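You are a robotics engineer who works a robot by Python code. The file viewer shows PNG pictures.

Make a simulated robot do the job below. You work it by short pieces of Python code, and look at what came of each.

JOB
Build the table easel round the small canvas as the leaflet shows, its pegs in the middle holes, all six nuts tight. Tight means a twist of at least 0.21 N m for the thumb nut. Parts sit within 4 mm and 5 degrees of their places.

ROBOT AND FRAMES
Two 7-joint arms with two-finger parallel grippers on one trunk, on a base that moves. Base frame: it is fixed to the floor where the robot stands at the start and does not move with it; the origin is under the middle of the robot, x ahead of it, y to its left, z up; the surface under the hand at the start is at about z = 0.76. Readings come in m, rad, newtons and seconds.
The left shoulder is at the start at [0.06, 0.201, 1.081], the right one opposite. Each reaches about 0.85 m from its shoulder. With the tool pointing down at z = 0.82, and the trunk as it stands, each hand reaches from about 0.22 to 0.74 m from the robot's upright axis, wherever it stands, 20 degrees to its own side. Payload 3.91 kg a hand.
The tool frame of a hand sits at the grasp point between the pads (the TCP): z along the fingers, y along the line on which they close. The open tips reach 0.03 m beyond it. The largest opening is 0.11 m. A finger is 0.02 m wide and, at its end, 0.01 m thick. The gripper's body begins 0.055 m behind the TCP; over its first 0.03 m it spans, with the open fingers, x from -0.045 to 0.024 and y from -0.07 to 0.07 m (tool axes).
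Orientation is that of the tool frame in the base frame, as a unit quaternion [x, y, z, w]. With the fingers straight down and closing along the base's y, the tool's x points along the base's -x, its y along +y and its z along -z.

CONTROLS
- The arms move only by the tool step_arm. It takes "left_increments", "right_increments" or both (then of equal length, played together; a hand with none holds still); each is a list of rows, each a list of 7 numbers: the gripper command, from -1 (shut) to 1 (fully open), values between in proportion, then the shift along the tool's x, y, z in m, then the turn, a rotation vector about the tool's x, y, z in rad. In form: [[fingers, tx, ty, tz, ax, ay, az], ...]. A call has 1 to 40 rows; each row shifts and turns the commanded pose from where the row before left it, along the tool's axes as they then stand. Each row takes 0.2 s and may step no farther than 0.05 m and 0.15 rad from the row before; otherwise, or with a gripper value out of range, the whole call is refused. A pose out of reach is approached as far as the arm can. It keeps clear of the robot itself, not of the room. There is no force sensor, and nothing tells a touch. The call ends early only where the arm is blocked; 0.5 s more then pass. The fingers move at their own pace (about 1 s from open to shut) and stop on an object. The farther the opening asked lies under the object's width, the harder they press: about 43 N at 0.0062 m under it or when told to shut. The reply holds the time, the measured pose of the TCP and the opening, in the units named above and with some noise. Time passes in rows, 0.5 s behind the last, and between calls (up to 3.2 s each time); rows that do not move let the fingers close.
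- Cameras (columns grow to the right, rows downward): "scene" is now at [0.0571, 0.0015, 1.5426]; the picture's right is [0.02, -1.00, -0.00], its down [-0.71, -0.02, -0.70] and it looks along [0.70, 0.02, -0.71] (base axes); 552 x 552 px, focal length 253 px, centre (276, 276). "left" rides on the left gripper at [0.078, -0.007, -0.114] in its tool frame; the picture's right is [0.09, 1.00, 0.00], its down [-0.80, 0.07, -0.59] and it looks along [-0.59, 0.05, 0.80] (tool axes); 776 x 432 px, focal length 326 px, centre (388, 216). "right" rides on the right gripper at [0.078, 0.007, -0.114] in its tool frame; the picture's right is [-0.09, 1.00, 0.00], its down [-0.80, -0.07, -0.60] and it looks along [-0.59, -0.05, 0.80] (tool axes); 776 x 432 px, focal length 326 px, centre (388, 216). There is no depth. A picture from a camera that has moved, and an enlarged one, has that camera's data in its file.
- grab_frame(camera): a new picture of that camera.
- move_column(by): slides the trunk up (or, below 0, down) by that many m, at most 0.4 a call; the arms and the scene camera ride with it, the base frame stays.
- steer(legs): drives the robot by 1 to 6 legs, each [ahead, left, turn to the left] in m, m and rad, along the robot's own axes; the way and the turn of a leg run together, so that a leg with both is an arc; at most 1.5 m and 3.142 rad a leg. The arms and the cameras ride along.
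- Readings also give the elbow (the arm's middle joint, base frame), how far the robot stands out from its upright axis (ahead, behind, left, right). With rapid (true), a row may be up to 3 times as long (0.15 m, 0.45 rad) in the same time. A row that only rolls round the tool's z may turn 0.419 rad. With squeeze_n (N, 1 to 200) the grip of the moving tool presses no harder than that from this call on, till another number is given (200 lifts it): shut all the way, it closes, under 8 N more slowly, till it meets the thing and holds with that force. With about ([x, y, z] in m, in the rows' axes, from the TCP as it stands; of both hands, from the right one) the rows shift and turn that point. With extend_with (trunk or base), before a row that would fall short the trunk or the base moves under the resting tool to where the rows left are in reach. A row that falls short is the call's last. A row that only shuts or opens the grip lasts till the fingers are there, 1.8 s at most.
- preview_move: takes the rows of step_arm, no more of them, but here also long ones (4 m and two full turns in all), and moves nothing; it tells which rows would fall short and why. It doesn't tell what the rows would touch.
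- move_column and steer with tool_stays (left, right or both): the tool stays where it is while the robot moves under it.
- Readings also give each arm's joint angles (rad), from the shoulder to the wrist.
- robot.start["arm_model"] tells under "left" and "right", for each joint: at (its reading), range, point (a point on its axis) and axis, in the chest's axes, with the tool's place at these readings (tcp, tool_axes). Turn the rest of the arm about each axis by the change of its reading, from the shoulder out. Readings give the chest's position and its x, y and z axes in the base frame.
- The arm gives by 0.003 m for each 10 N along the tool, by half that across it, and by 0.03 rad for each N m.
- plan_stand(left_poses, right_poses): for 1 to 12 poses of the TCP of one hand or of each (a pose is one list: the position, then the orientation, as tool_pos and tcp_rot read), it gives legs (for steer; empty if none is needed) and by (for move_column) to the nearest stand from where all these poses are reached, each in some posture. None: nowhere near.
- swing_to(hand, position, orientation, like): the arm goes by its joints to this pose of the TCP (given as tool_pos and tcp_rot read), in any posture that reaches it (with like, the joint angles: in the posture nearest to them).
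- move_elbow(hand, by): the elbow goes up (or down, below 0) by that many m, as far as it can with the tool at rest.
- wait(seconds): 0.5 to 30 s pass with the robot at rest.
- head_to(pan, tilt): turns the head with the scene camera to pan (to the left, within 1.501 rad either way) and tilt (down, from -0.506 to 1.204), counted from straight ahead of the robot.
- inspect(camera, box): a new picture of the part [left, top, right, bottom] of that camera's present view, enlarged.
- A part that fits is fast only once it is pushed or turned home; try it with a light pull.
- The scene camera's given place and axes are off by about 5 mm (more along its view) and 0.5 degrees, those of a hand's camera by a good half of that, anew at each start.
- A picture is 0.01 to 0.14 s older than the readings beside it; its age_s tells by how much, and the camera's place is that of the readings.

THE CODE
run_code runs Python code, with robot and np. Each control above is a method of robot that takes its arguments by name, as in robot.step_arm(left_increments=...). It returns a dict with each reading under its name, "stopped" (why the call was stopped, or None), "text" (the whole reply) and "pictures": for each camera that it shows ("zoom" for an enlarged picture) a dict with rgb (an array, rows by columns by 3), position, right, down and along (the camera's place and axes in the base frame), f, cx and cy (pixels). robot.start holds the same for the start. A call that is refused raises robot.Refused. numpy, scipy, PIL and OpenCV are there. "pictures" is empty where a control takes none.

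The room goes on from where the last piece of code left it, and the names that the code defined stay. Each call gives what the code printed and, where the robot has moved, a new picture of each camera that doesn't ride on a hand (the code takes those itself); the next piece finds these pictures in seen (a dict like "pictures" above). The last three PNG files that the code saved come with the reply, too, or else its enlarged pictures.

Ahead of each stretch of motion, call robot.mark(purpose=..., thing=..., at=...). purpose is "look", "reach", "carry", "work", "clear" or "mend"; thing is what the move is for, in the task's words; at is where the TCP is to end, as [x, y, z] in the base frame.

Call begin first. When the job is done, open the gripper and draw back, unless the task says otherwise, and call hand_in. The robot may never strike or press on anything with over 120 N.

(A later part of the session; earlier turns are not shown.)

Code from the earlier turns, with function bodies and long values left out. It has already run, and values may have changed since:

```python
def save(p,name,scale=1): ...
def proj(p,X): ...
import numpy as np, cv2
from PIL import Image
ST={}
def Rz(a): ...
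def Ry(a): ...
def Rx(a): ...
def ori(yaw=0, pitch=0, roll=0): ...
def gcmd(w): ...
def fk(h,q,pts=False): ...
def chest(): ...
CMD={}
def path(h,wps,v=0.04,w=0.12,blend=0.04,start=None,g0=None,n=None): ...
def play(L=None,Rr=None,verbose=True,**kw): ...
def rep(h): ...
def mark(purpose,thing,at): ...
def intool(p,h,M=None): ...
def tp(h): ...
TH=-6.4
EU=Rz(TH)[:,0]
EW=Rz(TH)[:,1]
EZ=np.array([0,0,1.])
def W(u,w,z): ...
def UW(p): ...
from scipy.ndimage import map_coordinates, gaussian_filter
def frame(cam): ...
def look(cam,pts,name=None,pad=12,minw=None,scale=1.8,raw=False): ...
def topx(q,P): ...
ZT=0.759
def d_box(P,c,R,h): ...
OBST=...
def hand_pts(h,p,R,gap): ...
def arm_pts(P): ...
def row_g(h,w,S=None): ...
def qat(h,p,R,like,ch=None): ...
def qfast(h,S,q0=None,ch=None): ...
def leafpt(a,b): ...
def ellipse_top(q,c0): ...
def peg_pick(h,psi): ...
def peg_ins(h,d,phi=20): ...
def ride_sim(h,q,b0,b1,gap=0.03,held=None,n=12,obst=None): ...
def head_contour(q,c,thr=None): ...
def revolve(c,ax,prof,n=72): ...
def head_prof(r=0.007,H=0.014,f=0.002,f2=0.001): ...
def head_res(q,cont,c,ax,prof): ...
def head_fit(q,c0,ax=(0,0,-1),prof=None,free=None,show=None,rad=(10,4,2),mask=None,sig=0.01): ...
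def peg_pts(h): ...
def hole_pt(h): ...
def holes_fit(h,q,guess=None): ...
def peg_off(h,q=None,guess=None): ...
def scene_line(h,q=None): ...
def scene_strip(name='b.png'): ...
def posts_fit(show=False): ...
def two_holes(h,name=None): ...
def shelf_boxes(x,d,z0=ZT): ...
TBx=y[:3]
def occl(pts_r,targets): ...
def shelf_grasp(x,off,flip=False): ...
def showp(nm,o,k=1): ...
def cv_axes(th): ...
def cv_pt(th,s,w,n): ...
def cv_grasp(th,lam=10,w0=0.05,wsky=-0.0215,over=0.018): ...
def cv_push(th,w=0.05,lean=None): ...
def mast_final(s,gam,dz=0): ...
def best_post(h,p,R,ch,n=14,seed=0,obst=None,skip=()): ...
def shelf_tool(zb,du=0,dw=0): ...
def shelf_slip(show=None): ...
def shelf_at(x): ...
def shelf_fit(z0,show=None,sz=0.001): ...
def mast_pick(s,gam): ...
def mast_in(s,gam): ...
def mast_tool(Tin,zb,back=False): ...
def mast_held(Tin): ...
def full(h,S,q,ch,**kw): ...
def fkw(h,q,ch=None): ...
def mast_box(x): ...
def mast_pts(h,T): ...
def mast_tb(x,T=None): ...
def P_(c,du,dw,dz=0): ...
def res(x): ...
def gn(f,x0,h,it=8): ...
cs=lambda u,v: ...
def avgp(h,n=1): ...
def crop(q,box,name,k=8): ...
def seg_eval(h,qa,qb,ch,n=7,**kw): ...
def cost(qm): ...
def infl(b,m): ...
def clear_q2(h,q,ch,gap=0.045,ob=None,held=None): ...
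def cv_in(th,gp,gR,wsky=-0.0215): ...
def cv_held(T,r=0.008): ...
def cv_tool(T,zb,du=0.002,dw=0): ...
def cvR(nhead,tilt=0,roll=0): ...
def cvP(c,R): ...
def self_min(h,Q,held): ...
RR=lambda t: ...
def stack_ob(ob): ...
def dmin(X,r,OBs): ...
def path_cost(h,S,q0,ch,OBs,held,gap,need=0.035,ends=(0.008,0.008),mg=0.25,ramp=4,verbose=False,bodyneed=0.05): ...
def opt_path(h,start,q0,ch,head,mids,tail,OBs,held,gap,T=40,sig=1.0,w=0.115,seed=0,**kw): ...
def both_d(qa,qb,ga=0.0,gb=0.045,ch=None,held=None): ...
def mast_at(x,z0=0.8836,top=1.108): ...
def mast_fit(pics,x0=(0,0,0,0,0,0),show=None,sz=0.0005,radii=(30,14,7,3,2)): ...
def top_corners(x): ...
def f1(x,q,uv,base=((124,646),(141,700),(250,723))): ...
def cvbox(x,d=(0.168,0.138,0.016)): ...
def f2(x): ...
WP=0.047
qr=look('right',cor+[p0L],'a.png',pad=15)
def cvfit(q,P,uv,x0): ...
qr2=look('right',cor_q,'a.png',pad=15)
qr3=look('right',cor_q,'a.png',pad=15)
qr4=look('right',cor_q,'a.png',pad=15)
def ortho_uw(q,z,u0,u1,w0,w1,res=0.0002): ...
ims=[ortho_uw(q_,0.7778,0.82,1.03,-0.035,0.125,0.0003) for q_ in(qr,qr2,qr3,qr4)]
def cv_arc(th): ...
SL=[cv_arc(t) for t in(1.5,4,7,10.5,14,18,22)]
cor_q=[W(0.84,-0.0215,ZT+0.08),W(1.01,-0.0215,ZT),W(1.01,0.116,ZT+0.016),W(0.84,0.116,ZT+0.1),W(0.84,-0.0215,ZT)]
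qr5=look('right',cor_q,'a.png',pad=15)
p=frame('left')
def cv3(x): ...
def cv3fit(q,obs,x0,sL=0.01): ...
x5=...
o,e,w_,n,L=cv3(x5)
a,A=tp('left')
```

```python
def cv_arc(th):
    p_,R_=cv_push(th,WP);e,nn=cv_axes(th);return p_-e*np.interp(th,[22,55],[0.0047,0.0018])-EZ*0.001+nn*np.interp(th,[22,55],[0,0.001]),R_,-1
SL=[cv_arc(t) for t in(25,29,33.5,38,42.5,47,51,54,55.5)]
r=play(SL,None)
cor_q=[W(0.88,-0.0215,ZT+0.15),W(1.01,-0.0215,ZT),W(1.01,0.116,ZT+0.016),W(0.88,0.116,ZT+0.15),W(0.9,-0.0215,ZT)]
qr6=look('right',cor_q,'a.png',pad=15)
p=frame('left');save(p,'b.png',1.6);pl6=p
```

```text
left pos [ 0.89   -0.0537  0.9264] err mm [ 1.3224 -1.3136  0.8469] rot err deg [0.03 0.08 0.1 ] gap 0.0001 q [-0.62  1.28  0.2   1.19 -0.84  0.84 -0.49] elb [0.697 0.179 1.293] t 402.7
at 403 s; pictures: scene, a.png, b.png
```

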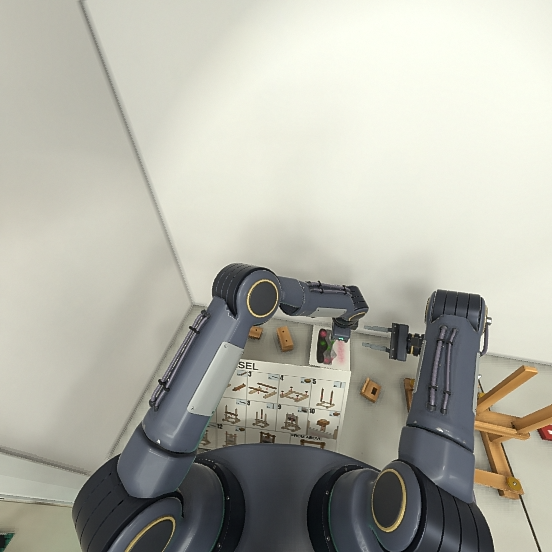

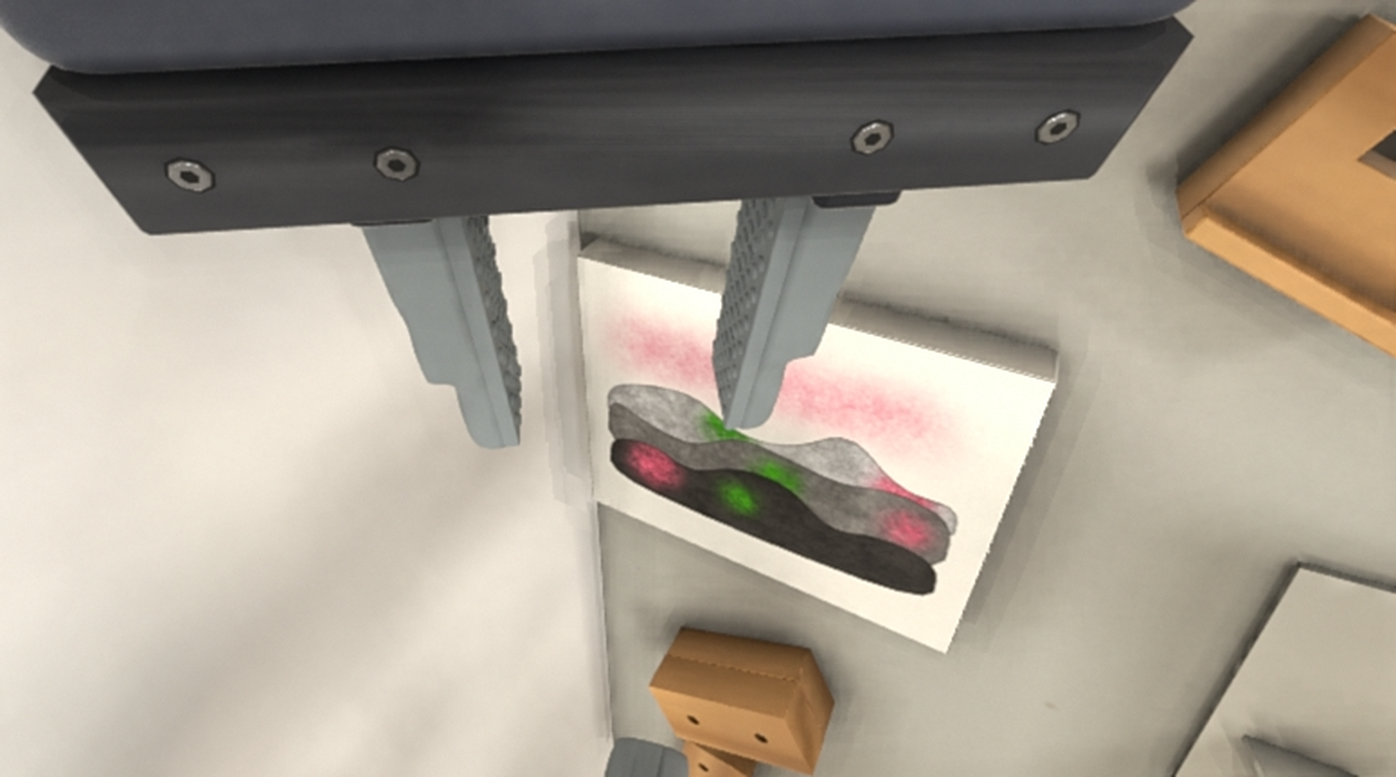

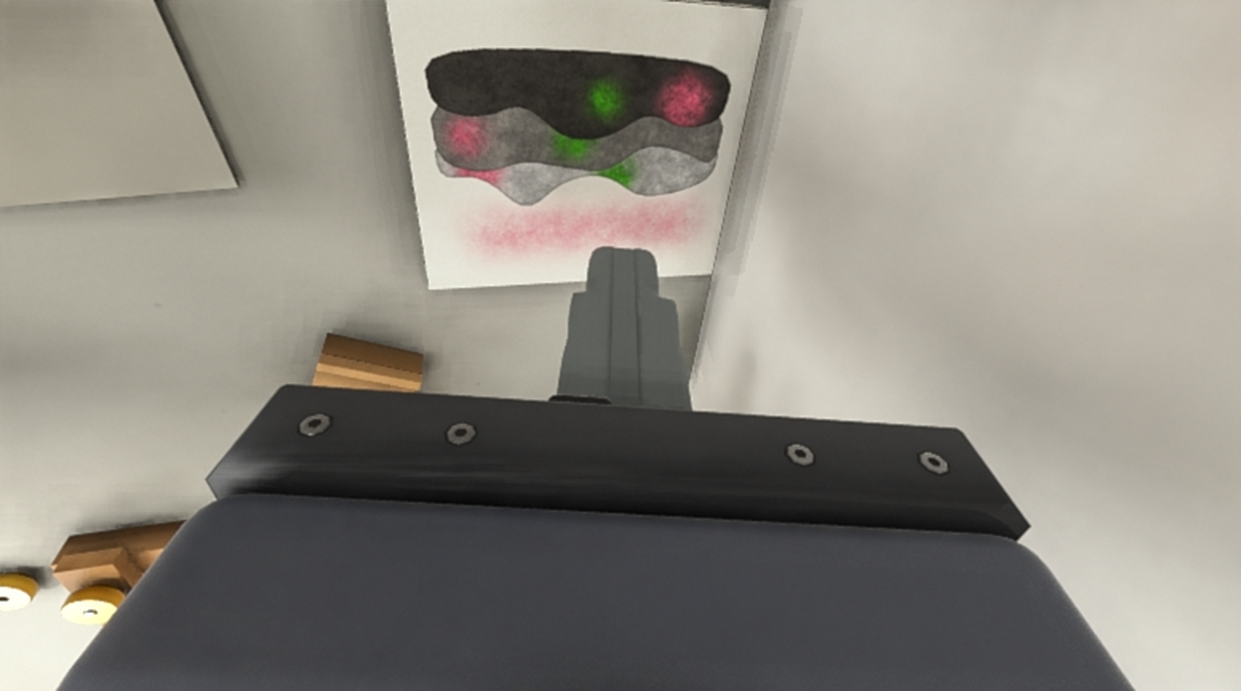

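```python
xc=cvfit(qr6,[(1,-1,1),(-1,-1,1),(1,1,1),(-1,1,1),(1,-1,0),(-1,-1,0)],[(578,255),(1056,381),(593,499),(946,653),(599,239),(1058,351)],[0.917,0.046,0.7608,0])
ch=chest();qR=np.array(ST['right_joint angles']);qL=np.array(ST['left_joint angles'])
OBn={k:v for k,v in OBST.items() if k not in('canvas',)}
OBn['wallB']=(OBST['wallB'][0]+EU*0.005,)+OBST['wallB'][1:];OBST['wallB']=OBn['wallB']
def near_q(h,q,ch,gap,ob,held=None,k=3):
    c,Cm=ch;p,R,P=fk(h,q,True);p=Cm@p+c;R=Cm@R;P=P@Cm.T+c;o={}
    for pn,(X,r) in(('arm',arm_pts(P)),('hand',hand_pts(h,p,R,gap))):
        for nm,b in ob.items(): o[pn+'-'+nm]=round(1000*float((d_box(X,*b)-r).min()))
    return dict(sorted(o.items(),key=lambda x:x[1])[:k])
for th in(22,26,30,35):
    for lam,w0 in((0,0.06),(5,0.055),(10,0.05),(15,0.043)):
        g_,R_=cv_grasp(th,lam,w0,wsky=-0.023)
        out=[]
        for back in(0,0.035):
            Q,E=qfast('right',path('right',[(g_-R_[:,2]*back,R_)]),qR,ch);out.append(near_q('right',Q[-1],ch,0.04,OBn))
        ql_=qat('left',*cv_push(th,WP),qL,ch)
        print(th,lam,w0,Q[-1].round(2),out[0],out[1],'arms',round(1000*both_d(ql_,qfast('right',path('right',[(g_,R_)]),qR,ch)[0][-1])))
```

```text
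[0.9114 0.0471 0.7602 0.2825] [-5.1  0.9  1.   2.  -1.2 -0.8  2.4 -0.3 -3.3 -1.1  2.   0.9 -3. ]
22 0 0.06 [ 0.55  1.52 -0.54  1.01  1.35  1.92 -0.84] {'arm-nutRL': -13, 'arm-fr2': -6, 'arm-fr1': -4} {'arm-postL': -13, 'hand-nutRL': -8, 'arm-fr2': -6} arms 50
22 5 0.055 [ 0.54  1.48 -0.55  1.1   1.4   1.86 -0.88] {'arm-nutRL': -22, 'arm-fr2': -11, 'hand-nutRL': -7} {'hand-nutRL': -16, 'arm-postL': -12, 'arm-fr2': -11} arms 53
22 10 0.05 [ 0.53  1.45 -0.55  1.19  1.45  1.8  -0.92] {'arm-nutRL': -27, 'arm-fr2': -12, 'hand-nutRL': -9} {'hand-nutRL': -20, 'arm-fr2': -11, 'arm-postL': -10} arms 57
22 15 0.043 [ 0.52  1.43 -0.55  1.27  1.5   1.74 -0.95] {'arm-nutRL': -25, 'arm-fr2': -9, 'hand-nutRL': -9} {'hand-nutRL': -20, 'arm-nutRL': -8, 'arm-fr2': -6} arms 62
26 0 0.06 [ 0.54  1.5  -0.55  1.02  1.36  1.92 -0.76] {'arm-nutRL': -6, 'arm-fr2': 3, 'hand-nutRL': 4} {'arm-postL': -12, 'hand-nutRL': -1, 'arm-fr2': 3} arms 52
26 5 0.055 [ 0.53  1.46 -0.55  1.11  1.4   1.86 -0.8 ] {'arm-nutRL': -13, 'arm-fr2': -1, 'hand-nutRL': 0} {'arm-postL': -9, 'hand-nutRL': -7, 'arm-fr2': -1} arms 55
26 10 0.05 [ 0.51  1.43 -0.56  1.21  1.44  1.8  -0.84] {'arm-nutRL': -15, 'hand-nutRL': -1, 'arm-fr2': 0} {'hand-nutRL': -9, 'arm-postL': -4, 'arm-nutRL': 0} arms 58
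26 15 0.043 [ 0.5   1.4  -0.56  1.28  1.5   1.74 -0.87] {'arm-nutRL': -13, 'hand-nutRL': 0, 'arm-fr2': 3} {'hand-nutRL': -9, 'arm-nutRL': 1, 'arm-postL': 2} arms 63
30 0 0.06 [ 0.53  1.48 -0.55  1.03  1.36  1.93 -0.68] {'arm-nutRL': 2, 'arm-postL': 9, 'arm-fr2': 12} {'arm-postL': -9, 'hand-nutRL': 7, 'arm-fr2': 12} arms 53
30 5 0.055 [ 0.51  1.44 -0.56  1.13  1.4   1.86 -0.72] {'arm-nutRL': -3, 'hand-nutRL': 9, 'arm-fr2': 10} {'arm-postL': -5, 'hand-nutRL': 3, 'arm-fr2': 10} arms 55
30 10 0.05 [ 0.5   1.41 -0.57  1.22  1.44  1.8  -0.76] {'arm-nutRL': -4, 'hand-nutRL': 8, 'arm-fr2': 11} {'arm-postL': 2, 'hand-nutRL': 2, 'arm-nutRL': 9} arms 58
30 15 0.043 [ 0.48  1.38 -0.57  1.3   1.49  1.73 -0.79] {'arm-nutRL': -1, 'hand-nutRL': 9, 'arm-fr2': 14} {'hand-nutRL': 3, 'arm-postL': 7, 'arm-nutRL': 10} arms 63
35 0 0.06 [ 0.52  1.46 -0.55  1.03  1.37  1.93 -0.57] {'arm-postL': 12, 'arm-nutRL': 13, 'hand-nutRL': 22} {'arm-postL': -6, 'hand-nutRL': 18, 'arm-fr2': 24} arms 53
35 5 0.055 [ 0.5   1.42 -0.56  1.13  1.4   1.86 -0.61] {'arm-nutRL': 10, 'arm-postL': 18, 'hand-nutRL': 20} {'arm-postL': 0, 'hand-nutRL': 16, 'arm-nutRL': 21} arms 55
35 10 0.05 [ 0.48  1.38 -0.58  1.22  1.44  1.79 -0.65] {'arm-nutRL': 11, 'hand-nutRL': 20, 'arm-postL': 24} {'arm-postL': 9, 'hand-nutRL': 16, 'arm-nutRL': 21} arms 58
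35 15 0.043 [ 0.46  1.35 -0.58  1.3   1.49  1.73 -0.68] {'arm-nutRL': 13, 'hand-nutRL': 22, 'arm-postL': 28} {'arm-postL': 13, 'hand-nutRL': 18, 'arm-nutRL': 23} arms 63
at 403 s; pictures: none, as the robot has not moved
```

```python
tp6=intool(pl6,'left');print({k:(np.round(v,4) if k!='rgb' else None) for k,v in tp6.items() if k in('position','right','down','along','f','cx','cy')})
R22=Rz(TH)@Ry(0)@ori(-90);a22=np.array([0.8403,-0.0472,0.8529])
pq=dict(tp6);pq['position']=a22+R22@np.array(tp6['position'])
for k in('right','down','along'): pq[k]=R22@np.array(tp6[k])
def f(x):
    o,e,w_,n,L=cv3(x)
    obs=[((1,1,1),(715,36)),((1,1,0),(680,28)),((0,1,1),(1143,61)),((0,-1,1),(951,383))]
    r=list(np.ravel([np.ravel(proj(pq,o+e*s*L+w_*b*0.0693+n*h*0.017))*1.6-uv for (s,b,h),uv in obs]))
    for h,uv in((1,(673,295)),(0,(651,248))):
        A_,B_=[np.ravel(proj(pq,o+e*L+w_*b*0.0693+n*h*0.017))*1.6 for b in(1,-1)];d=(B_-A_)/np.linalg.norm(B_-A_);e_=np.array(uv)-A_;r.append(e_[0]*d[1]-e_[1]*d[0])
    return np.r_[r,x[5]/0.5]
x=gn(f,x5,[1e-3]*3+[0.3]*3+[1e-3]);print(x.round(4),f(x).round(1),gn.sd.round(4))
o,e,w_,n,L=cv3(x)
for yy,zz in((0.009,0.027),(0.01,0.03)):
    P=a22+R22[:,1]*yy+R22[:,2]*zz-o;print(yy,zz,'s,w,n',np.round([P@e,P@w_,P@n],4))
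for th in(38,42,46):
    for lam,w0 in((15,0.043),(20,0.036)):
        g_,R_=cv_grasp(th,lam,w0,wsky=-0.023);out=[]
        for back in(0,0.035):
            Q,E=qfast('right',path('right',[(g_-R_[:,2]*back,R_)]),qR,ch);out.append(near_q('right',Q[-1],ch,0.04,OBn))
        print(th,lam,w0,Q[-1].round(2),out[0],out[1])
```

```text
{'position': array([ 0.0796, -0.0065, -0.1174]), 'right': array([0.0837, 0.9965, 0.0031]), 'down': array([-0.8056,  0.0695, -0.5884]), 'along': array([-0.5865,  0.0468,  0.8086]), 'f': np.float64(325.5), 'cx': np.float64(388.0), 'cy': np.float64(216.0)}
[ 1.      0.0464  0.7605 22.1805  0.0031 -0.0551  0.1634] [ 0.1  0.7 -0.2 -0.8 -0.1  0.   0.1  0.1  0.3 -0.4 -0.1] [0.0008 0.0003 0.0009 0.5795 0.1254 0.211  0.0013]
0.009 0.027 s,w,n [0.1642 0.0004 0.0036]
0.01 0.03 s,w,n [0.1622 0.0004 0.0012]
38 15 0.043 [ 0.45  1.34 -0.59  1.3   1.48  1.72 -0.61] {'arm-nutRL': 22, 'hand-nutRL': 30, 'arm-postL': 31} {'arm-postL': 16, 'hand-nutRL': 26, 'arm-nutRL': 32}
38 20 0.036 [ 0.42  1.31 -0.6   1.38  1.53  1.65 -0.65] {'arm-nutRL': 26, 'arm-postL': 31, 'hand-nutRL': 32} {'arm-postL': 15, 'hand-nutRL': 29, 'hand-fr2': 35}
42 15 0.043 [ 0.43  1.32 -0.6   1.29  1.48  1.72 -0.52] {'arm-nutRL': 33, 'arm-postL': 34, 'hand-nutRL': 40} {'arm-postL': 19, 'hand-nutRL': 37, 'arm-nutRL': 42}
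42 20 0.036 [ 0.4   1.29 -0.61  1.37  1.52  1.65 -0.55] {'arm-postL': 35, 'arm-nutRL': 38, 'hand-nutRL': 43} {'arm-postL': 20, 'hand-nutRL': 39, 'hand-fr2': 44}
46 15 0.043 [ 0.42  1.31 -0.61  1.28  1.47  1.72 -0.42] {'arm-postL': 37, 'arm-nutRL': 45, 'hand-nutRL': 51} {'arm-postL': 23, 'hand-nutRL': 45, 'hand-fr2': 51}
46 20 0.036 [ 0.39  1.28 -0.62  1.35  1.51  1.64 -0.45] {'arm-postL': 40, 'arm-nutRL': 49, 'hand-wallB': 53} {'arm-postL': 25, 'hand-nutRL': 47, 'hand-fr2': 54}
at 403 s; pictures: none, as the robot has not moved
```

```python
UWALL=1.0068
def cv_arc(th,dl=None):
    lean=4-22*th/45;R_=Rz(TH)@Ry(lean)@ori(-90);e,nn=cv_axes(th)
    dl=np.interp(th,[0,22,35,45],[0.0062,0.007,0.0085,0.009]) if dl is None else dl
    P=cv_pt(th,0.168-dl,WP,np.interp(th,[0,22,45],[0.0035,0.002,0.002]));return P-R_[:,2]*0.030-R_[:,1]*0.010,R_,-1
s0=cv_arc(0,-0.024);print(UW(s0[0]),s0[1][:,1],'lowest corner',(s0[0]+s0[1][:,2]*0.03-s0[1][:,1]*0.01)[2])
SL=path('left',[(s0[0]+EZ*0.05+EU*0.005,s0[1]),(s0[0]+EZ*0.012,s0[1]),(s0[0],s0[1])],blend=0.015)
SL2=path('left',[(cv_arc(0,-0.002)[:2]),cv_arc(0)[:2]],start=s0[:2],blend=0.001,n=6)
_cv=OBST.pop('canvas');q_=full('left',SL+SL2+[cv_arc(t) for t in np.linspace(2,45,12)],qL,ch,gap=0.0);OBST['canvas']=_cv
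mark('mend','canvas',cv_arc(45)[0])
r=play(SL,None)
cor_q=[W(0.80,-0.0215,ZT+0.02),W(1.01,-0.0215,ZT),W(1.01,0.116,ZT+0.016),W(0.80,0.116,ZT+0.02)]
ql=look('left',[W(0.78,0.09,ZT),W(0.87,0.0,ZT+0.02)],'b.png',pad=10)
```

```text
[0.8069 0.047  0.7931] [ 0.9913 -0.1112 -0.0698] lowest corner 0.7638951294748824
left n 23 ik err 0.0 q end [-0.68  1.29  0.11  1.32 -0.9   0.7  -0.34] min margin [1.57 0.46 2.27 0.96 1.96 1.05 2.34] elb [0.687 0.16  1.3  ] | near: {'hand-prop': (40, 4), 'hand-table': (4, 4)}
      alt end [-0.68  1.29  0.11  1.32 -0.9   0.7  -0.34] max dq [0.03 0.07 0.04 0.05 0.05 0.03 0.04]
left pos [ 0.8087 -0.0443  0.7945] err mm [ 1.5727 -1.0609  1.3755] rot err deg [ 0.02 -0.02  0.15] gap 0.0001 q [-0.51  1.55  0.28  1.14 -0.74  0.88 -0.57] elb [0.727 0.171 1.207] t 404.2
at 404 s; pictures: scene, b.png
```

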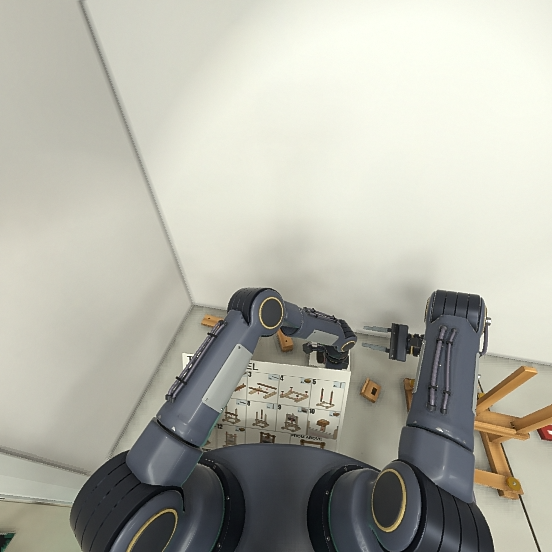

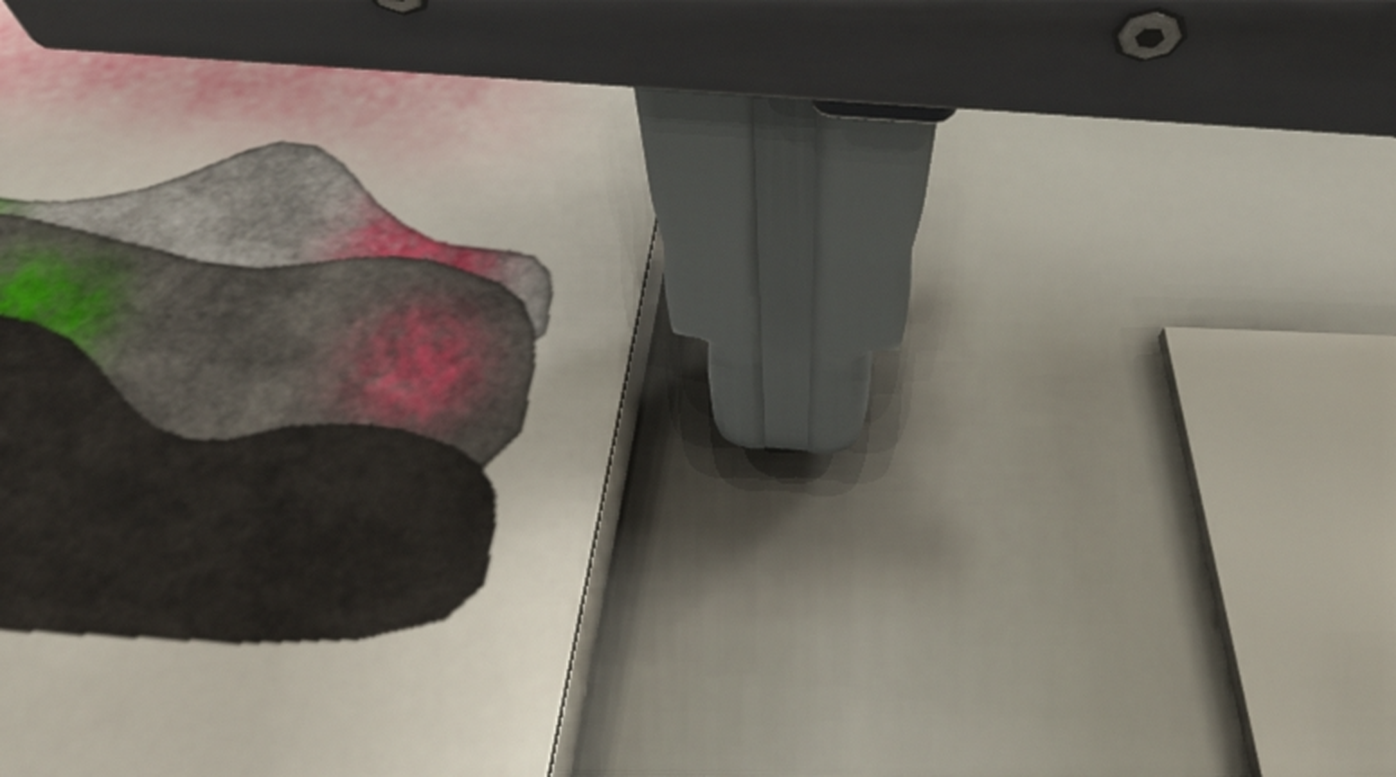

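```python
def cv_arc(th,dl=None):
    lean=4-22*th/45;R_=Rz(TH)@Ry(lean)@ori(-90);e,nn=cv_axes(th)
    dl=np.interp(th,[0,22,35,45],[0.007,0.0076,0.0085,0.009]) if dl is None else dl
    P=cv_pt(th,0.168-dl,WP,0.002);return P-R_[:,2]*0.030-R_[:,1]*0.010,R_,-1
SL=path('left',[(cv_arc(0,-0.014)[:2]),cv_arc(0)[:2]],blend=0.003,n=5)+[cv_arc(0)]+[cv_arc(t) for t in(2,5,9,13.5,18,22.5,27,30)]
r=play(SL,None)
cor_q=[W(0.84,-0.0215,ZT+0.11),W(1.01,-0.0215,ZT),W(1.01,0.116,ZT+0.016),W(0.84,0.116,ZT+0.13),W(0.86,-0.0215,ZT+0.02)]
qr7=look('right',cor_q,'a.png',pad=15)
pl7=frame('left');save(pl7,'b.png',1.6)
```

```text
left pos [ 0.8454 -0.0477  0.8684] err mm [-0.5559 -0.1056  0.1142] rot err deg [ 0.1  -0.07  0.06] gap 0.0001 q [-0.62  1.35  0.18  1.29 -0.84  0.75 -0.42] elb [0.702 0.169 1.28 ] t 407.5
at 407 s; pictures: scene, a.png, b.png
```

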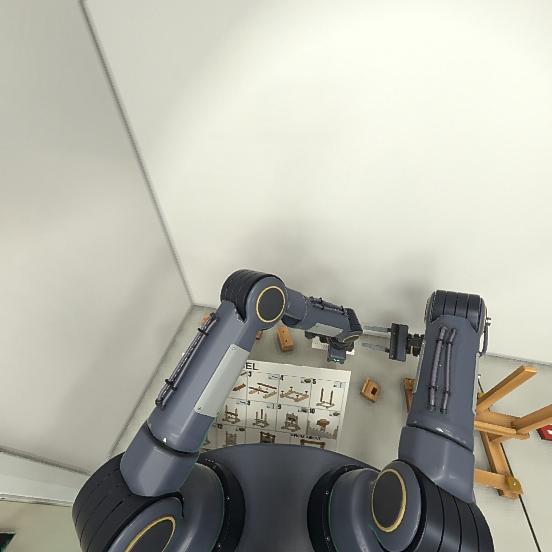

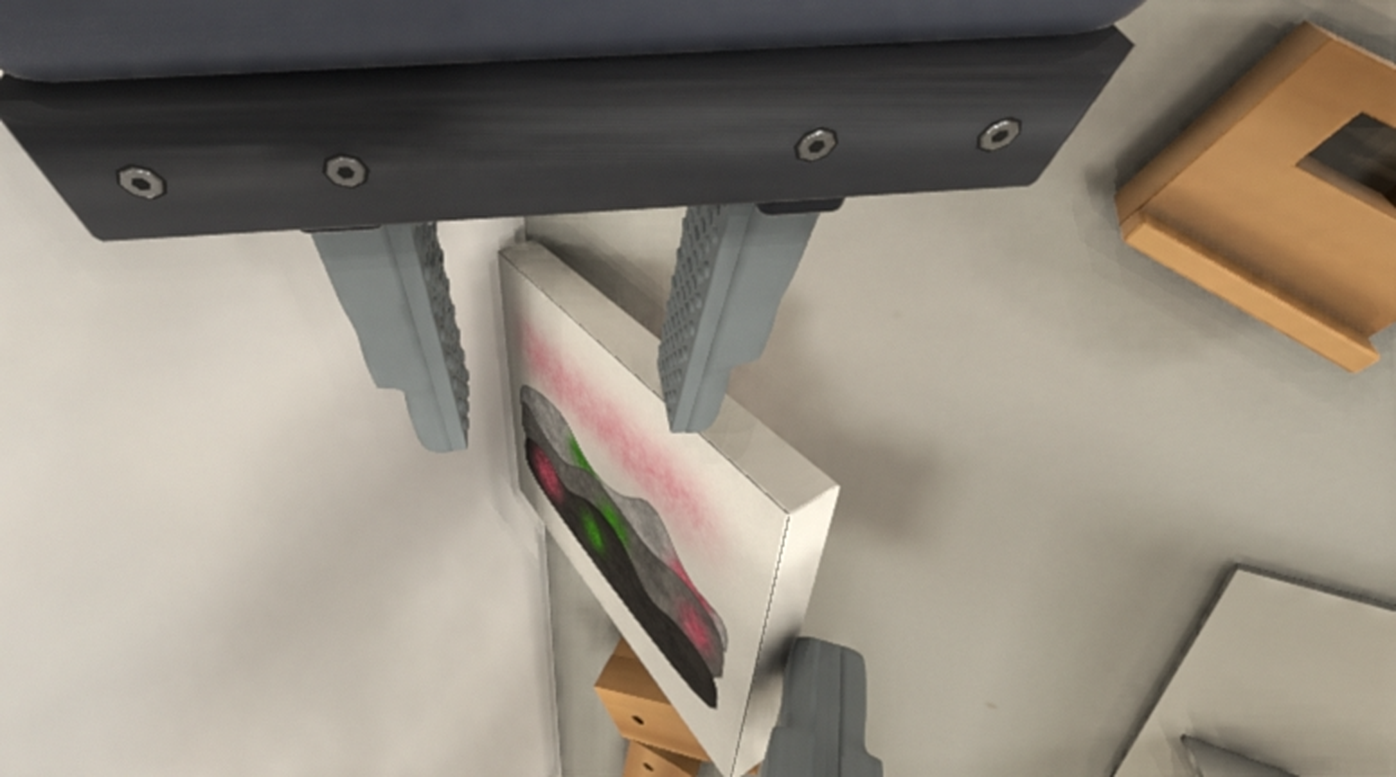

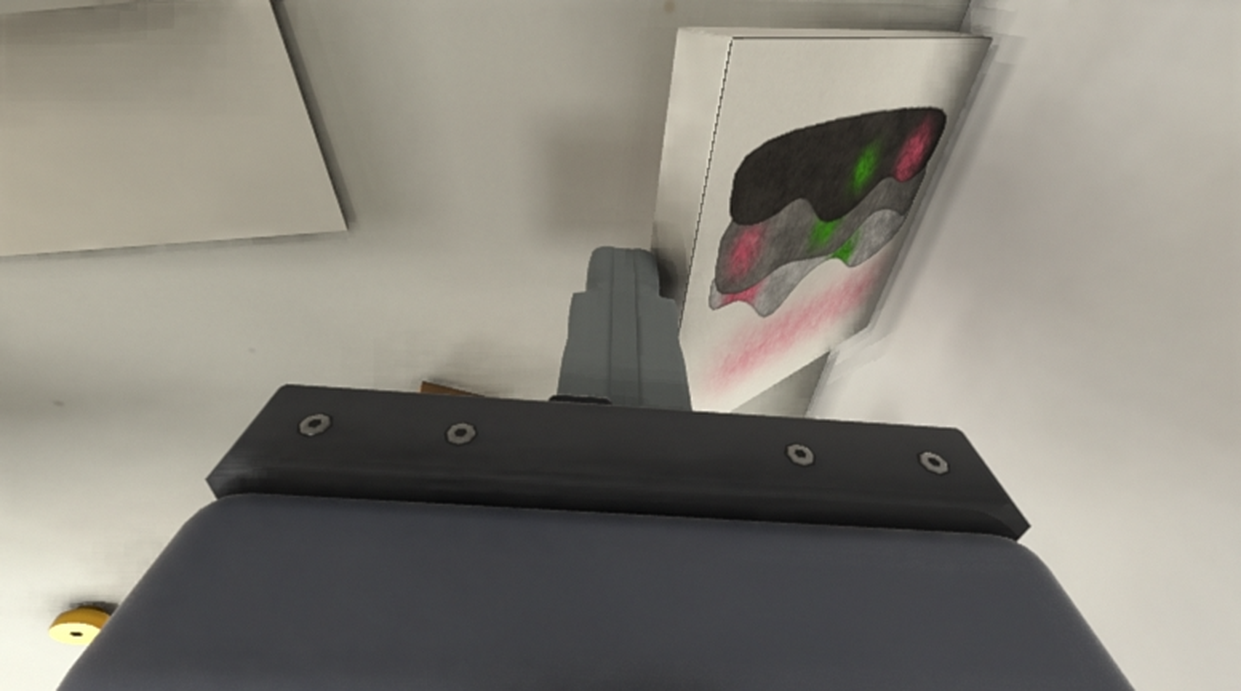

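```python
def cv3left(pq,obs,lines,x0):
    def f(x):
        o,e,w_,n,L=cv3(x)
        r=list(np.ravel([np.ravel(proj(pq,o+e*s*L+w_*b*0.0693+n*h*0.017))*1.6-uv for (s,b,h),uv in obs]))
        for h,uv in lines:
            A_,B_=[np.ravel(proj(pq,o+e*L+w_*b*0.0693+n*h*0.017))*1.6 for b in(1,-1)];d=(B_-A_)/np.linalg.norm(B_-A_);e_=np.array(uv)-A_;r.append(e_[0]*d[1]-e_[1]*d[0])
        return np.r_[r,x[5]/0.5,(x[2]-0.7602)/0.002]
    x=gn(f,x0,[1e-3]*3+[0.3]*3+[1e-3]);print(x.round(4),f(x).round(1));return x
def tiprel(x):
    o,e,w_,n,L=cv3(x);a,A=tp('left');P=a+A[:,1]*0.01+A[:,2]*0.03-o;print('  corner s-L,w,n mm',np.round(np.array([P@e-L,P@w_,P@n])*1000,1))
x7=cv3fit(qr7,[((0,-1,1),(500,251)),((0,-1,0),(534,239)),((1,-1,1),(788,515)),((1,-1,0),(840,486)),((0,1,1),(520,490))],[1.0,0.046,0.76,30,0,0,0.165]);tiprel(x7)
x7l=cv3left(pl7,[((1,1,1),(732,38)),((1,1,0),(679,28)),((0,1,1),(992,38)),((0,-1,1),(868,327))],[(1,(680,330)),(0,(651,248))],x7);tiprel(x7l)
```

```text
[ 0.9977  0.0455  0.7619 29.6279  0.1788  0.1676  0.1587] [-1.8 -0.8  1.4  0.6  0.8 -0.2 -0.9  0.2  0.3  0.  -0.9  0.3]
  corner s-L,w,n mm [-0.5  2.3  3.3]
[ 1.0014  0.0442  0.7602 29.2988  0.153  -0.4171  0.1603] [-0.   0.  -0.2  0.   0.4  0.  -0.5 -0.2  0.  -0.3 -0.8 -0. ]
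  corner s-L,w,n mm [1.9 3.4 3.9]
at 407 s; pictures: none, as the robot has not moved
```

```python
def cv_arc(th,dl=None):
    lean=4-22*th/45;R_=Rz(TH)@Ry(lean)@ori(-90);e,nn=cv_axes(th)
    dl=0.0082 if dl is None else dl
    P=cv_pt(th,0.168-dl,WP,0.002);return P-R_[:,2]*0.030-R_[:,1]*0.010,R_,-1
r=play([cv_arc(t) for t in(32,35.5,39,42,44)],None)
cor_q=[W(0.86,-0.0215,ZT+0.14),W(1.01,-0.0215,ZT),W(1.01,0.116,ZT+0.016),W(0.86,0.116,ZT+0.15),W(0.88,-0.0215,ZT+0.05)]
qr8=look('right',cor_q,'a.png',pad=15)
pl8=frame('left');save(pl8,'b.png',1.6)
```

```text
left pos [ 0.8628 -0.0497  0.8984] err mm [-0.6182 -0.1469  1.3541] rot err deg [ 0.07 -0.16  0.02] gap 0.0001 q [-0.68  1.29  0.11  1.33 -0.9   0.69 -0.33] elb [0.686 0.163 1.303] t 408.8
at 409 s; pictures: scene, a.png, b.png
```

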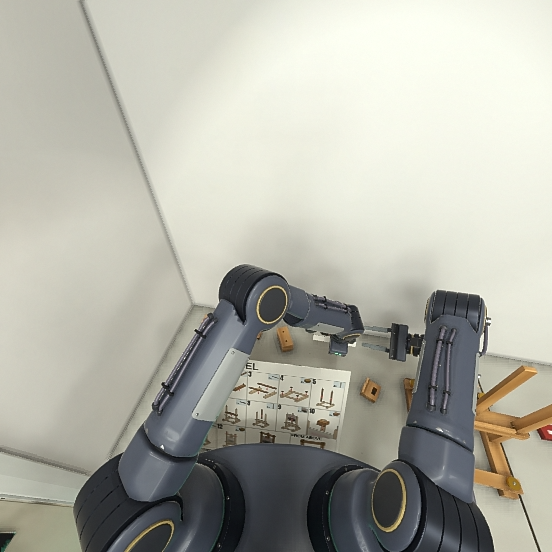

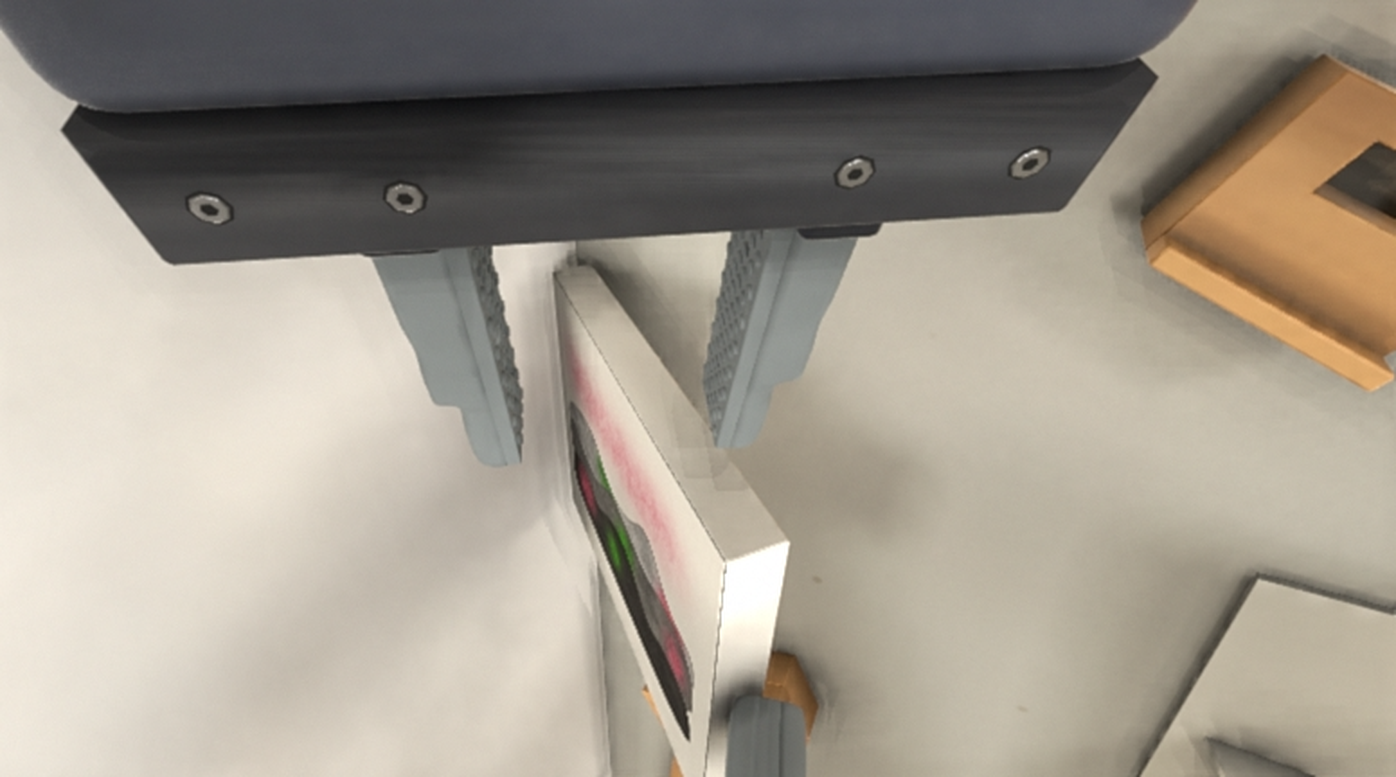

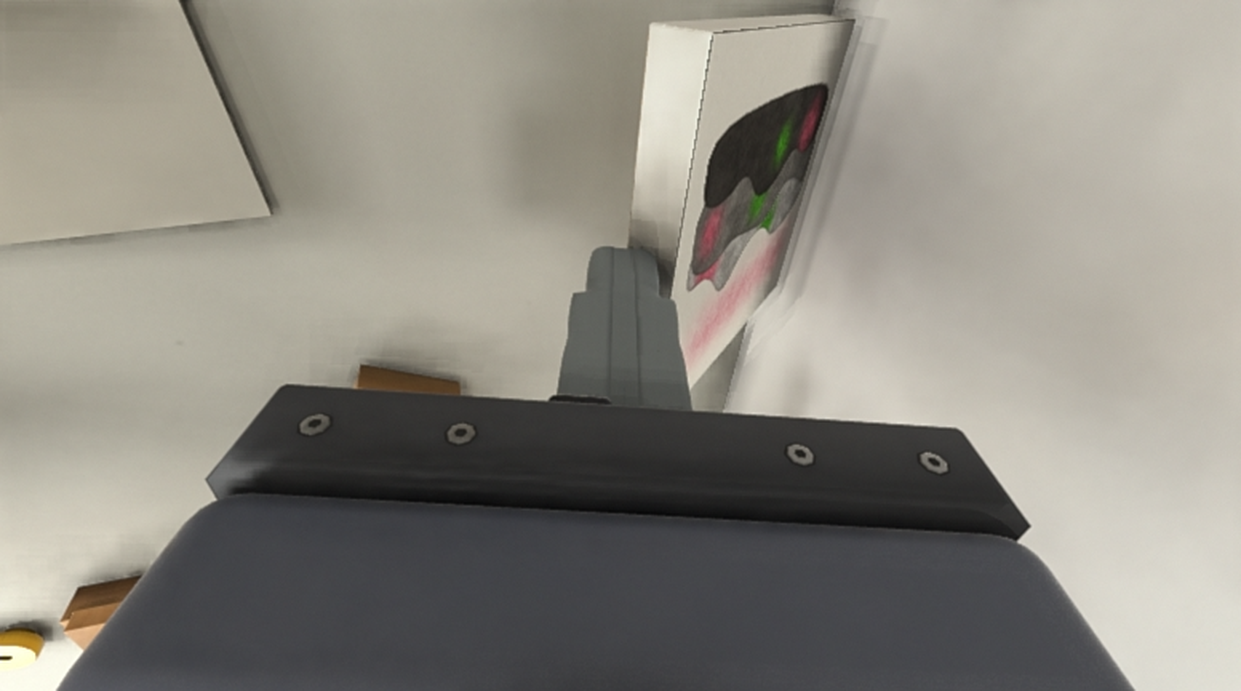

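```python
x8=cv3fit(qr8,[((0,-1,1),(555,271)),((0,-1,0),(592,265)),((1,-1,1),(725,561)),((1,-1,0),(790,541)),((0,1,1),(573,497))],[1.0,0.046,0.76,42,0,0,0.165]);tiprel(x8)
x8l=cv3left(pl8,[((1,1,1),(712,33)),((1,1,0),(650,24)),((0,1,1),(855,19)),((0,-1,1),(778,285))],[(1,(672,295)),(0,(629,246))],x8);tiprel(x8l)
qr9=look('right',cor_q,'a.png',pad=15)
def cv_grasp3(x,lam=20,s=0.12,over=0.018,dn=0):
    o,e,w_,n,L=cv3(x);l=np.radians(lam);z=np.cos(l)*w_-np.sin(l)*e;xx=np.cos(l)*e+np.sin(l)*w_;R=np.array([xx,np.cross(z,xx),z]).T
    return o+e*s-w_*0.0693+n*(0.0085+dn)-z*(0.03-over),R
g2,gR2=cv_grasp3(x8,20,0.117,0.02)
S=path('right',[(g2-gR2[:,2]*0.033,gR2),(g2,gR2)],blend=0.01,v=0.025,w=0.08)
_cv=OBST.pop('canvas');q_=full('right',S,qR,chest(),gap=0.045);OBST['canvas']=_cv
print(both_d(np.array(ST['left_joint angles']),q_))
o,e,w_,n,L=cv3(x8)
for p_,R_,g_ in S:
    print([np.round(np.array([(P-o)@w_+0.0693,(P-o)@n])*1000) for P in(p_+R_@[0.0095,sg*0.0225,0.03] for sg in(-1,1))])
```

```text
[ 0.9972  0.0474  0.7588 40.6074  0.1025  0.3904  0.1595] [-0.4  0.   0.3 -0.7  1.4  0.2 -1.6  0.   0.3  0.4 -0.9  0.8]
  corner s-L,w,n mm [ 0.6  0.8 11.7]
[ 1.0001  0.0443  0.7594 40.1501 -0.0029 -0.8006  0.1595] [ 0.2  0.2  0.1  0.2  0.4 -0.6 -0.4  0.2  0.6 -0.1 -1.6 -0.4]
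  corner s-L,w,n mm [ 2.4  3.4 10.7]
right n 6 ik err 0.0 q end [ 0.36  1.34 -0.57  1.35  1.58  1.59 -0.57] min margin [1.85 0.72 1.92 1.28 1.28 0.36 2.43] elb [ 0.763 -0.217  1.176] | near: {'arm-nutRL': (31, 5), 'arm-postL': (21, 3), 'hand-table': (43, 5), 'hand-fr2': (44, 3), 'hand-nutRL': (36, 4)}
      alt end [ 0.37  1.34 -0.57  1.35  1.58  1.59 -0.57] max dq [0.02 0.02 0.02 0.01 0.02 0.03 0.09]
0.0674972444078953
[array([-20.,  10.]), array([-19.,  54.])]
[array([-16.,   2.]), array([-16.,  47.])]
[array([-13.,  -6.]), array([-13.,  39.])]
[array([ -7., -13.]), array([-7., 32.])]
[array([ 11., -14.]), array([11., 31.])]
[array([ 22., -14.]), array([22., 31.])]
at 409 s; pictures: a.png
```

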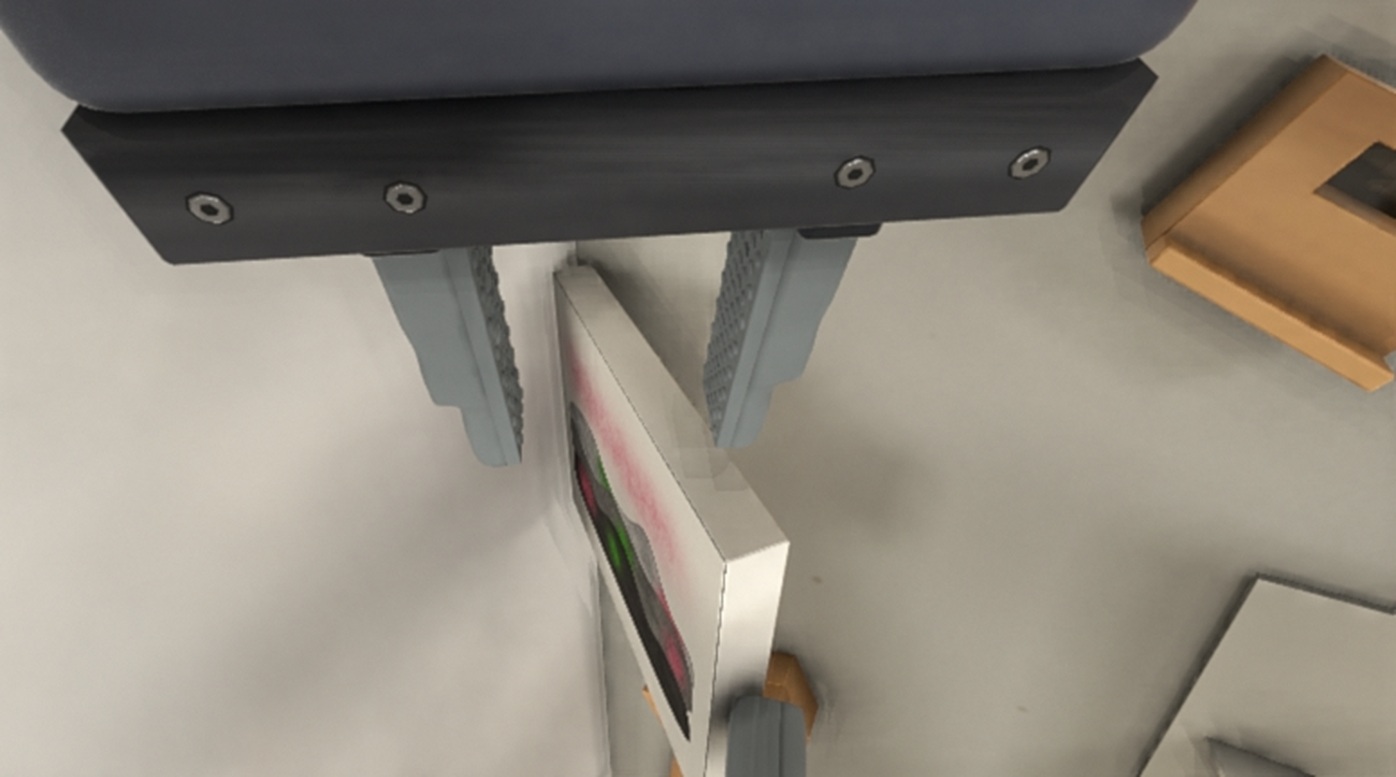

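```python
mark('reach','canvas',g2)
r=play(None,S,squeeze_n=12)
qr10=look('right',cor_q,'a.png',pad=15)
r=play(None,row_g('right',0)[:0]+[(g2,gR2,-1)],squeeze_n=12)
print(ST['right_opening'] if 'right_opening' in ST else [k for k in ST])
qr11=frame('right');save(qr11,'b.png',1.6)
```

```text
right pos [ 0.9031 -0.1329  0.8428] err mm [ 1.227  -0.0486 -0.418 ] rot err deg [ 0.17  0.16 -0.13] gap 0.0448 q [ 0.36  1.33 -0.57  1.36  1.58  1.59 -0.57] elb [ 0.764 -0.216  1.175] t 410.5
right pos [ 0.9008 -0.1341  0.8463] err mm [-1.073  -1.2486  3.082 ] rot err deg [0.16 0.01 0.41] gap 0.0158 q [ 0.37  1.33 -0.57  1.36  1.57  1.6  -0.57] elb [ 0.763 -0.214  1.175] t 413.1
['stopped', 'time_s', 'left_tool_pos', 'left_tcp_rot', 'left_finger_gap', 'left_joint angles', 'left_elbow', 'right_tool_pos', 'right_tcp_rot', 'right_finger_gap', 'right_joint angles', 'right_elbow', 'trunk travel left (down, up)', 'robot x, y, heading', 'stands out', 'chest position', 'chest axes', 'head pan, tilt', "left joints allow a turn about the tool's z of", "right joints allow a turn about the tool's z of"]
at 413 s; pictures: scene, a.png, b.png
```

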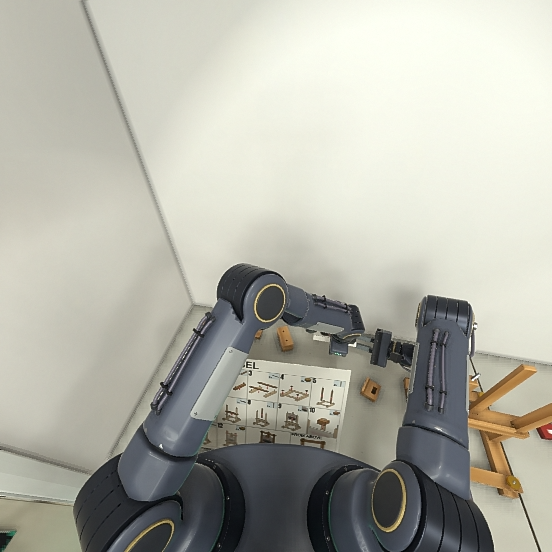

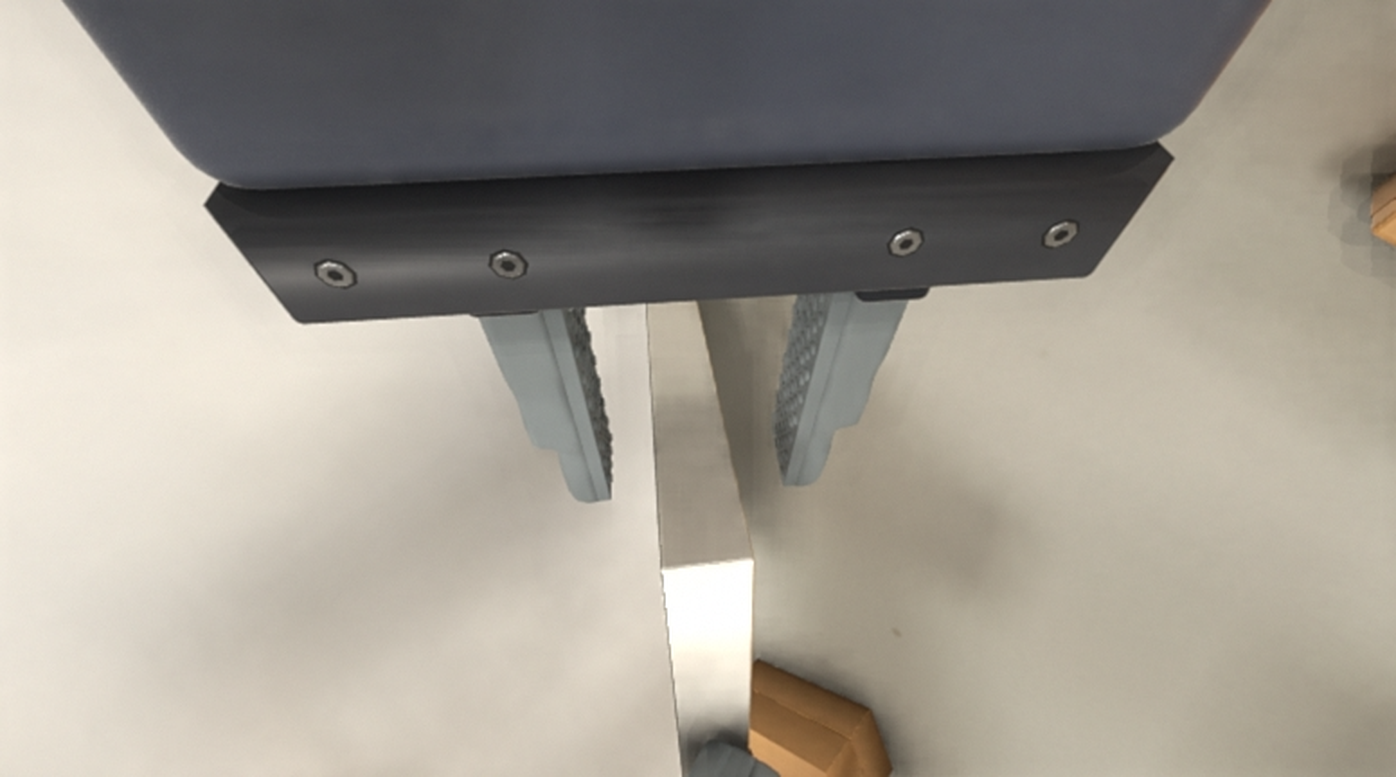

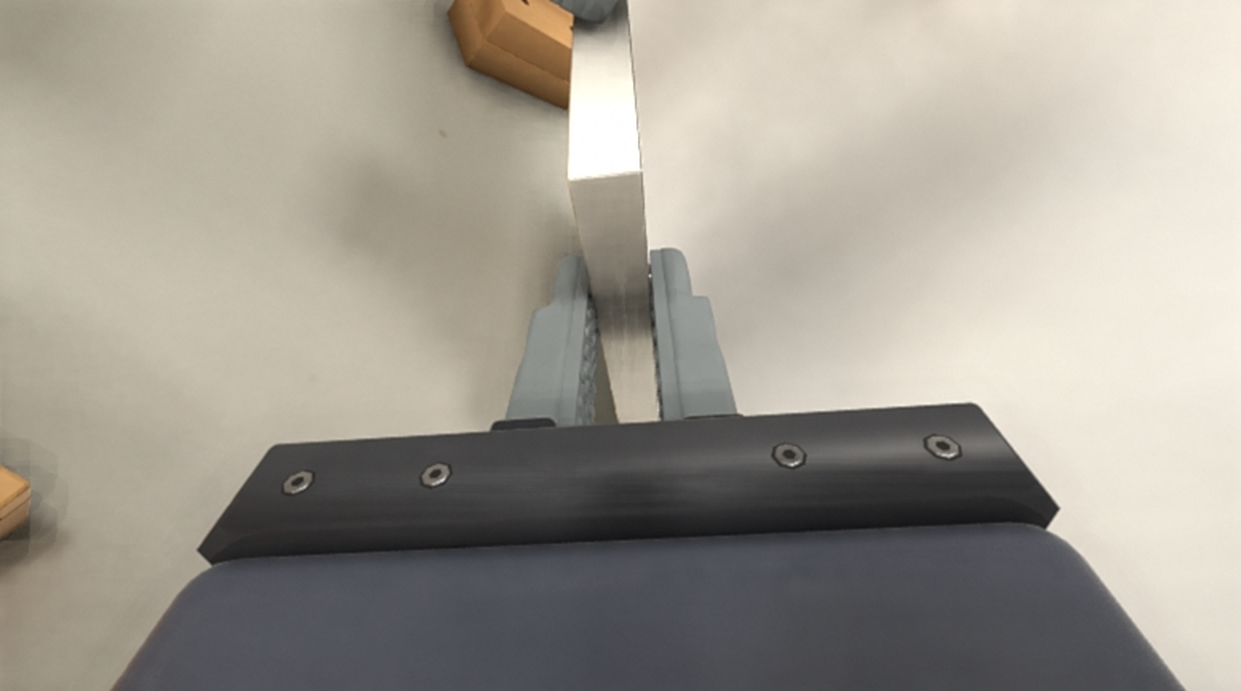

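```python
rep('left')
o,e,w_,n,L=cv3(x8);pL,RL=CMD['left']
TBT=Rz(TBx[2])[:,0];TBN=Rz(TBx[2])[:,1]
RB=ori(TBx[2]-180);pB=np.array([TBx[0],TBx[1],ZT+0.0325])+TBT*0.04
print(RB[:,0],pB,TBx)
SL=path('left',[(pL+e*0.012,RL,-1,0.008),(pL+e*0.03+EZ*0.015,RL,-1),(pB+EZ*0.12-EU*0.01-EW*0.05,RB,gcmd(0.062)),(pB+EZ*0.035,RB,gcmd(0.062))],blend=0.03)
OBST['canvas']=(o+e*0.084+n*0.0085,np.array([e,-w_,n]).T,np.array([0.084,0.069,0.0085]))
q_=full('left',SL,ST['left_joint angles'],chest(),gap=0.062)
print([np.round(s[0],3) for s in SL[:5]])
```

```text
left pos [ 0.8578 -0.049   0.9003] err mm [-5.6182  0.5531  3.2541] rot err deg [0.16 0.24 0.11] gap 0.0001 q [-0.67  1.28  0.14  1.33 -0.92  0.71 -0.33] elb [0.684 0.164 1.303] t 413.1
[0.1881 0.9822 0.    ] [0.978  0.3686 0.7915] [ 0.9705  0.3293 79.1602]
left n 16 ik err 0.0 q end [ 0.25  1.28  0.28  0.99 -0.76  0.97 -1.52] min margin [1.58 0.77 2.27 0.95 1.95 0.99 1.48] elb [0.727 0.429 1.207] | near: {'arm-wallB': (23, 15), 'hand-wallL': (41, 15), 'hand-wallB': (19, 15), 'hand-table': (38, 15), 'hand-canvas': (13, 0)}
      alt end [ 0.25  1.28  0.28  0.99 -0.77  0.97 -1.52] max dq [0.1  0.07 0.02 0.09 0.02 0.07 0.12]
[array([ 0.861, -0.049,  0.899]), array([ 0.855, -0.049,  0.907]), array([ 0.847, -0.04 ,  0.923]), array([ 0.853, -0.01 ,  0.93 ]), array([0.866, 0.028, 0.927])]
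at 413 s; pictures: none, as the robot has not moved
```

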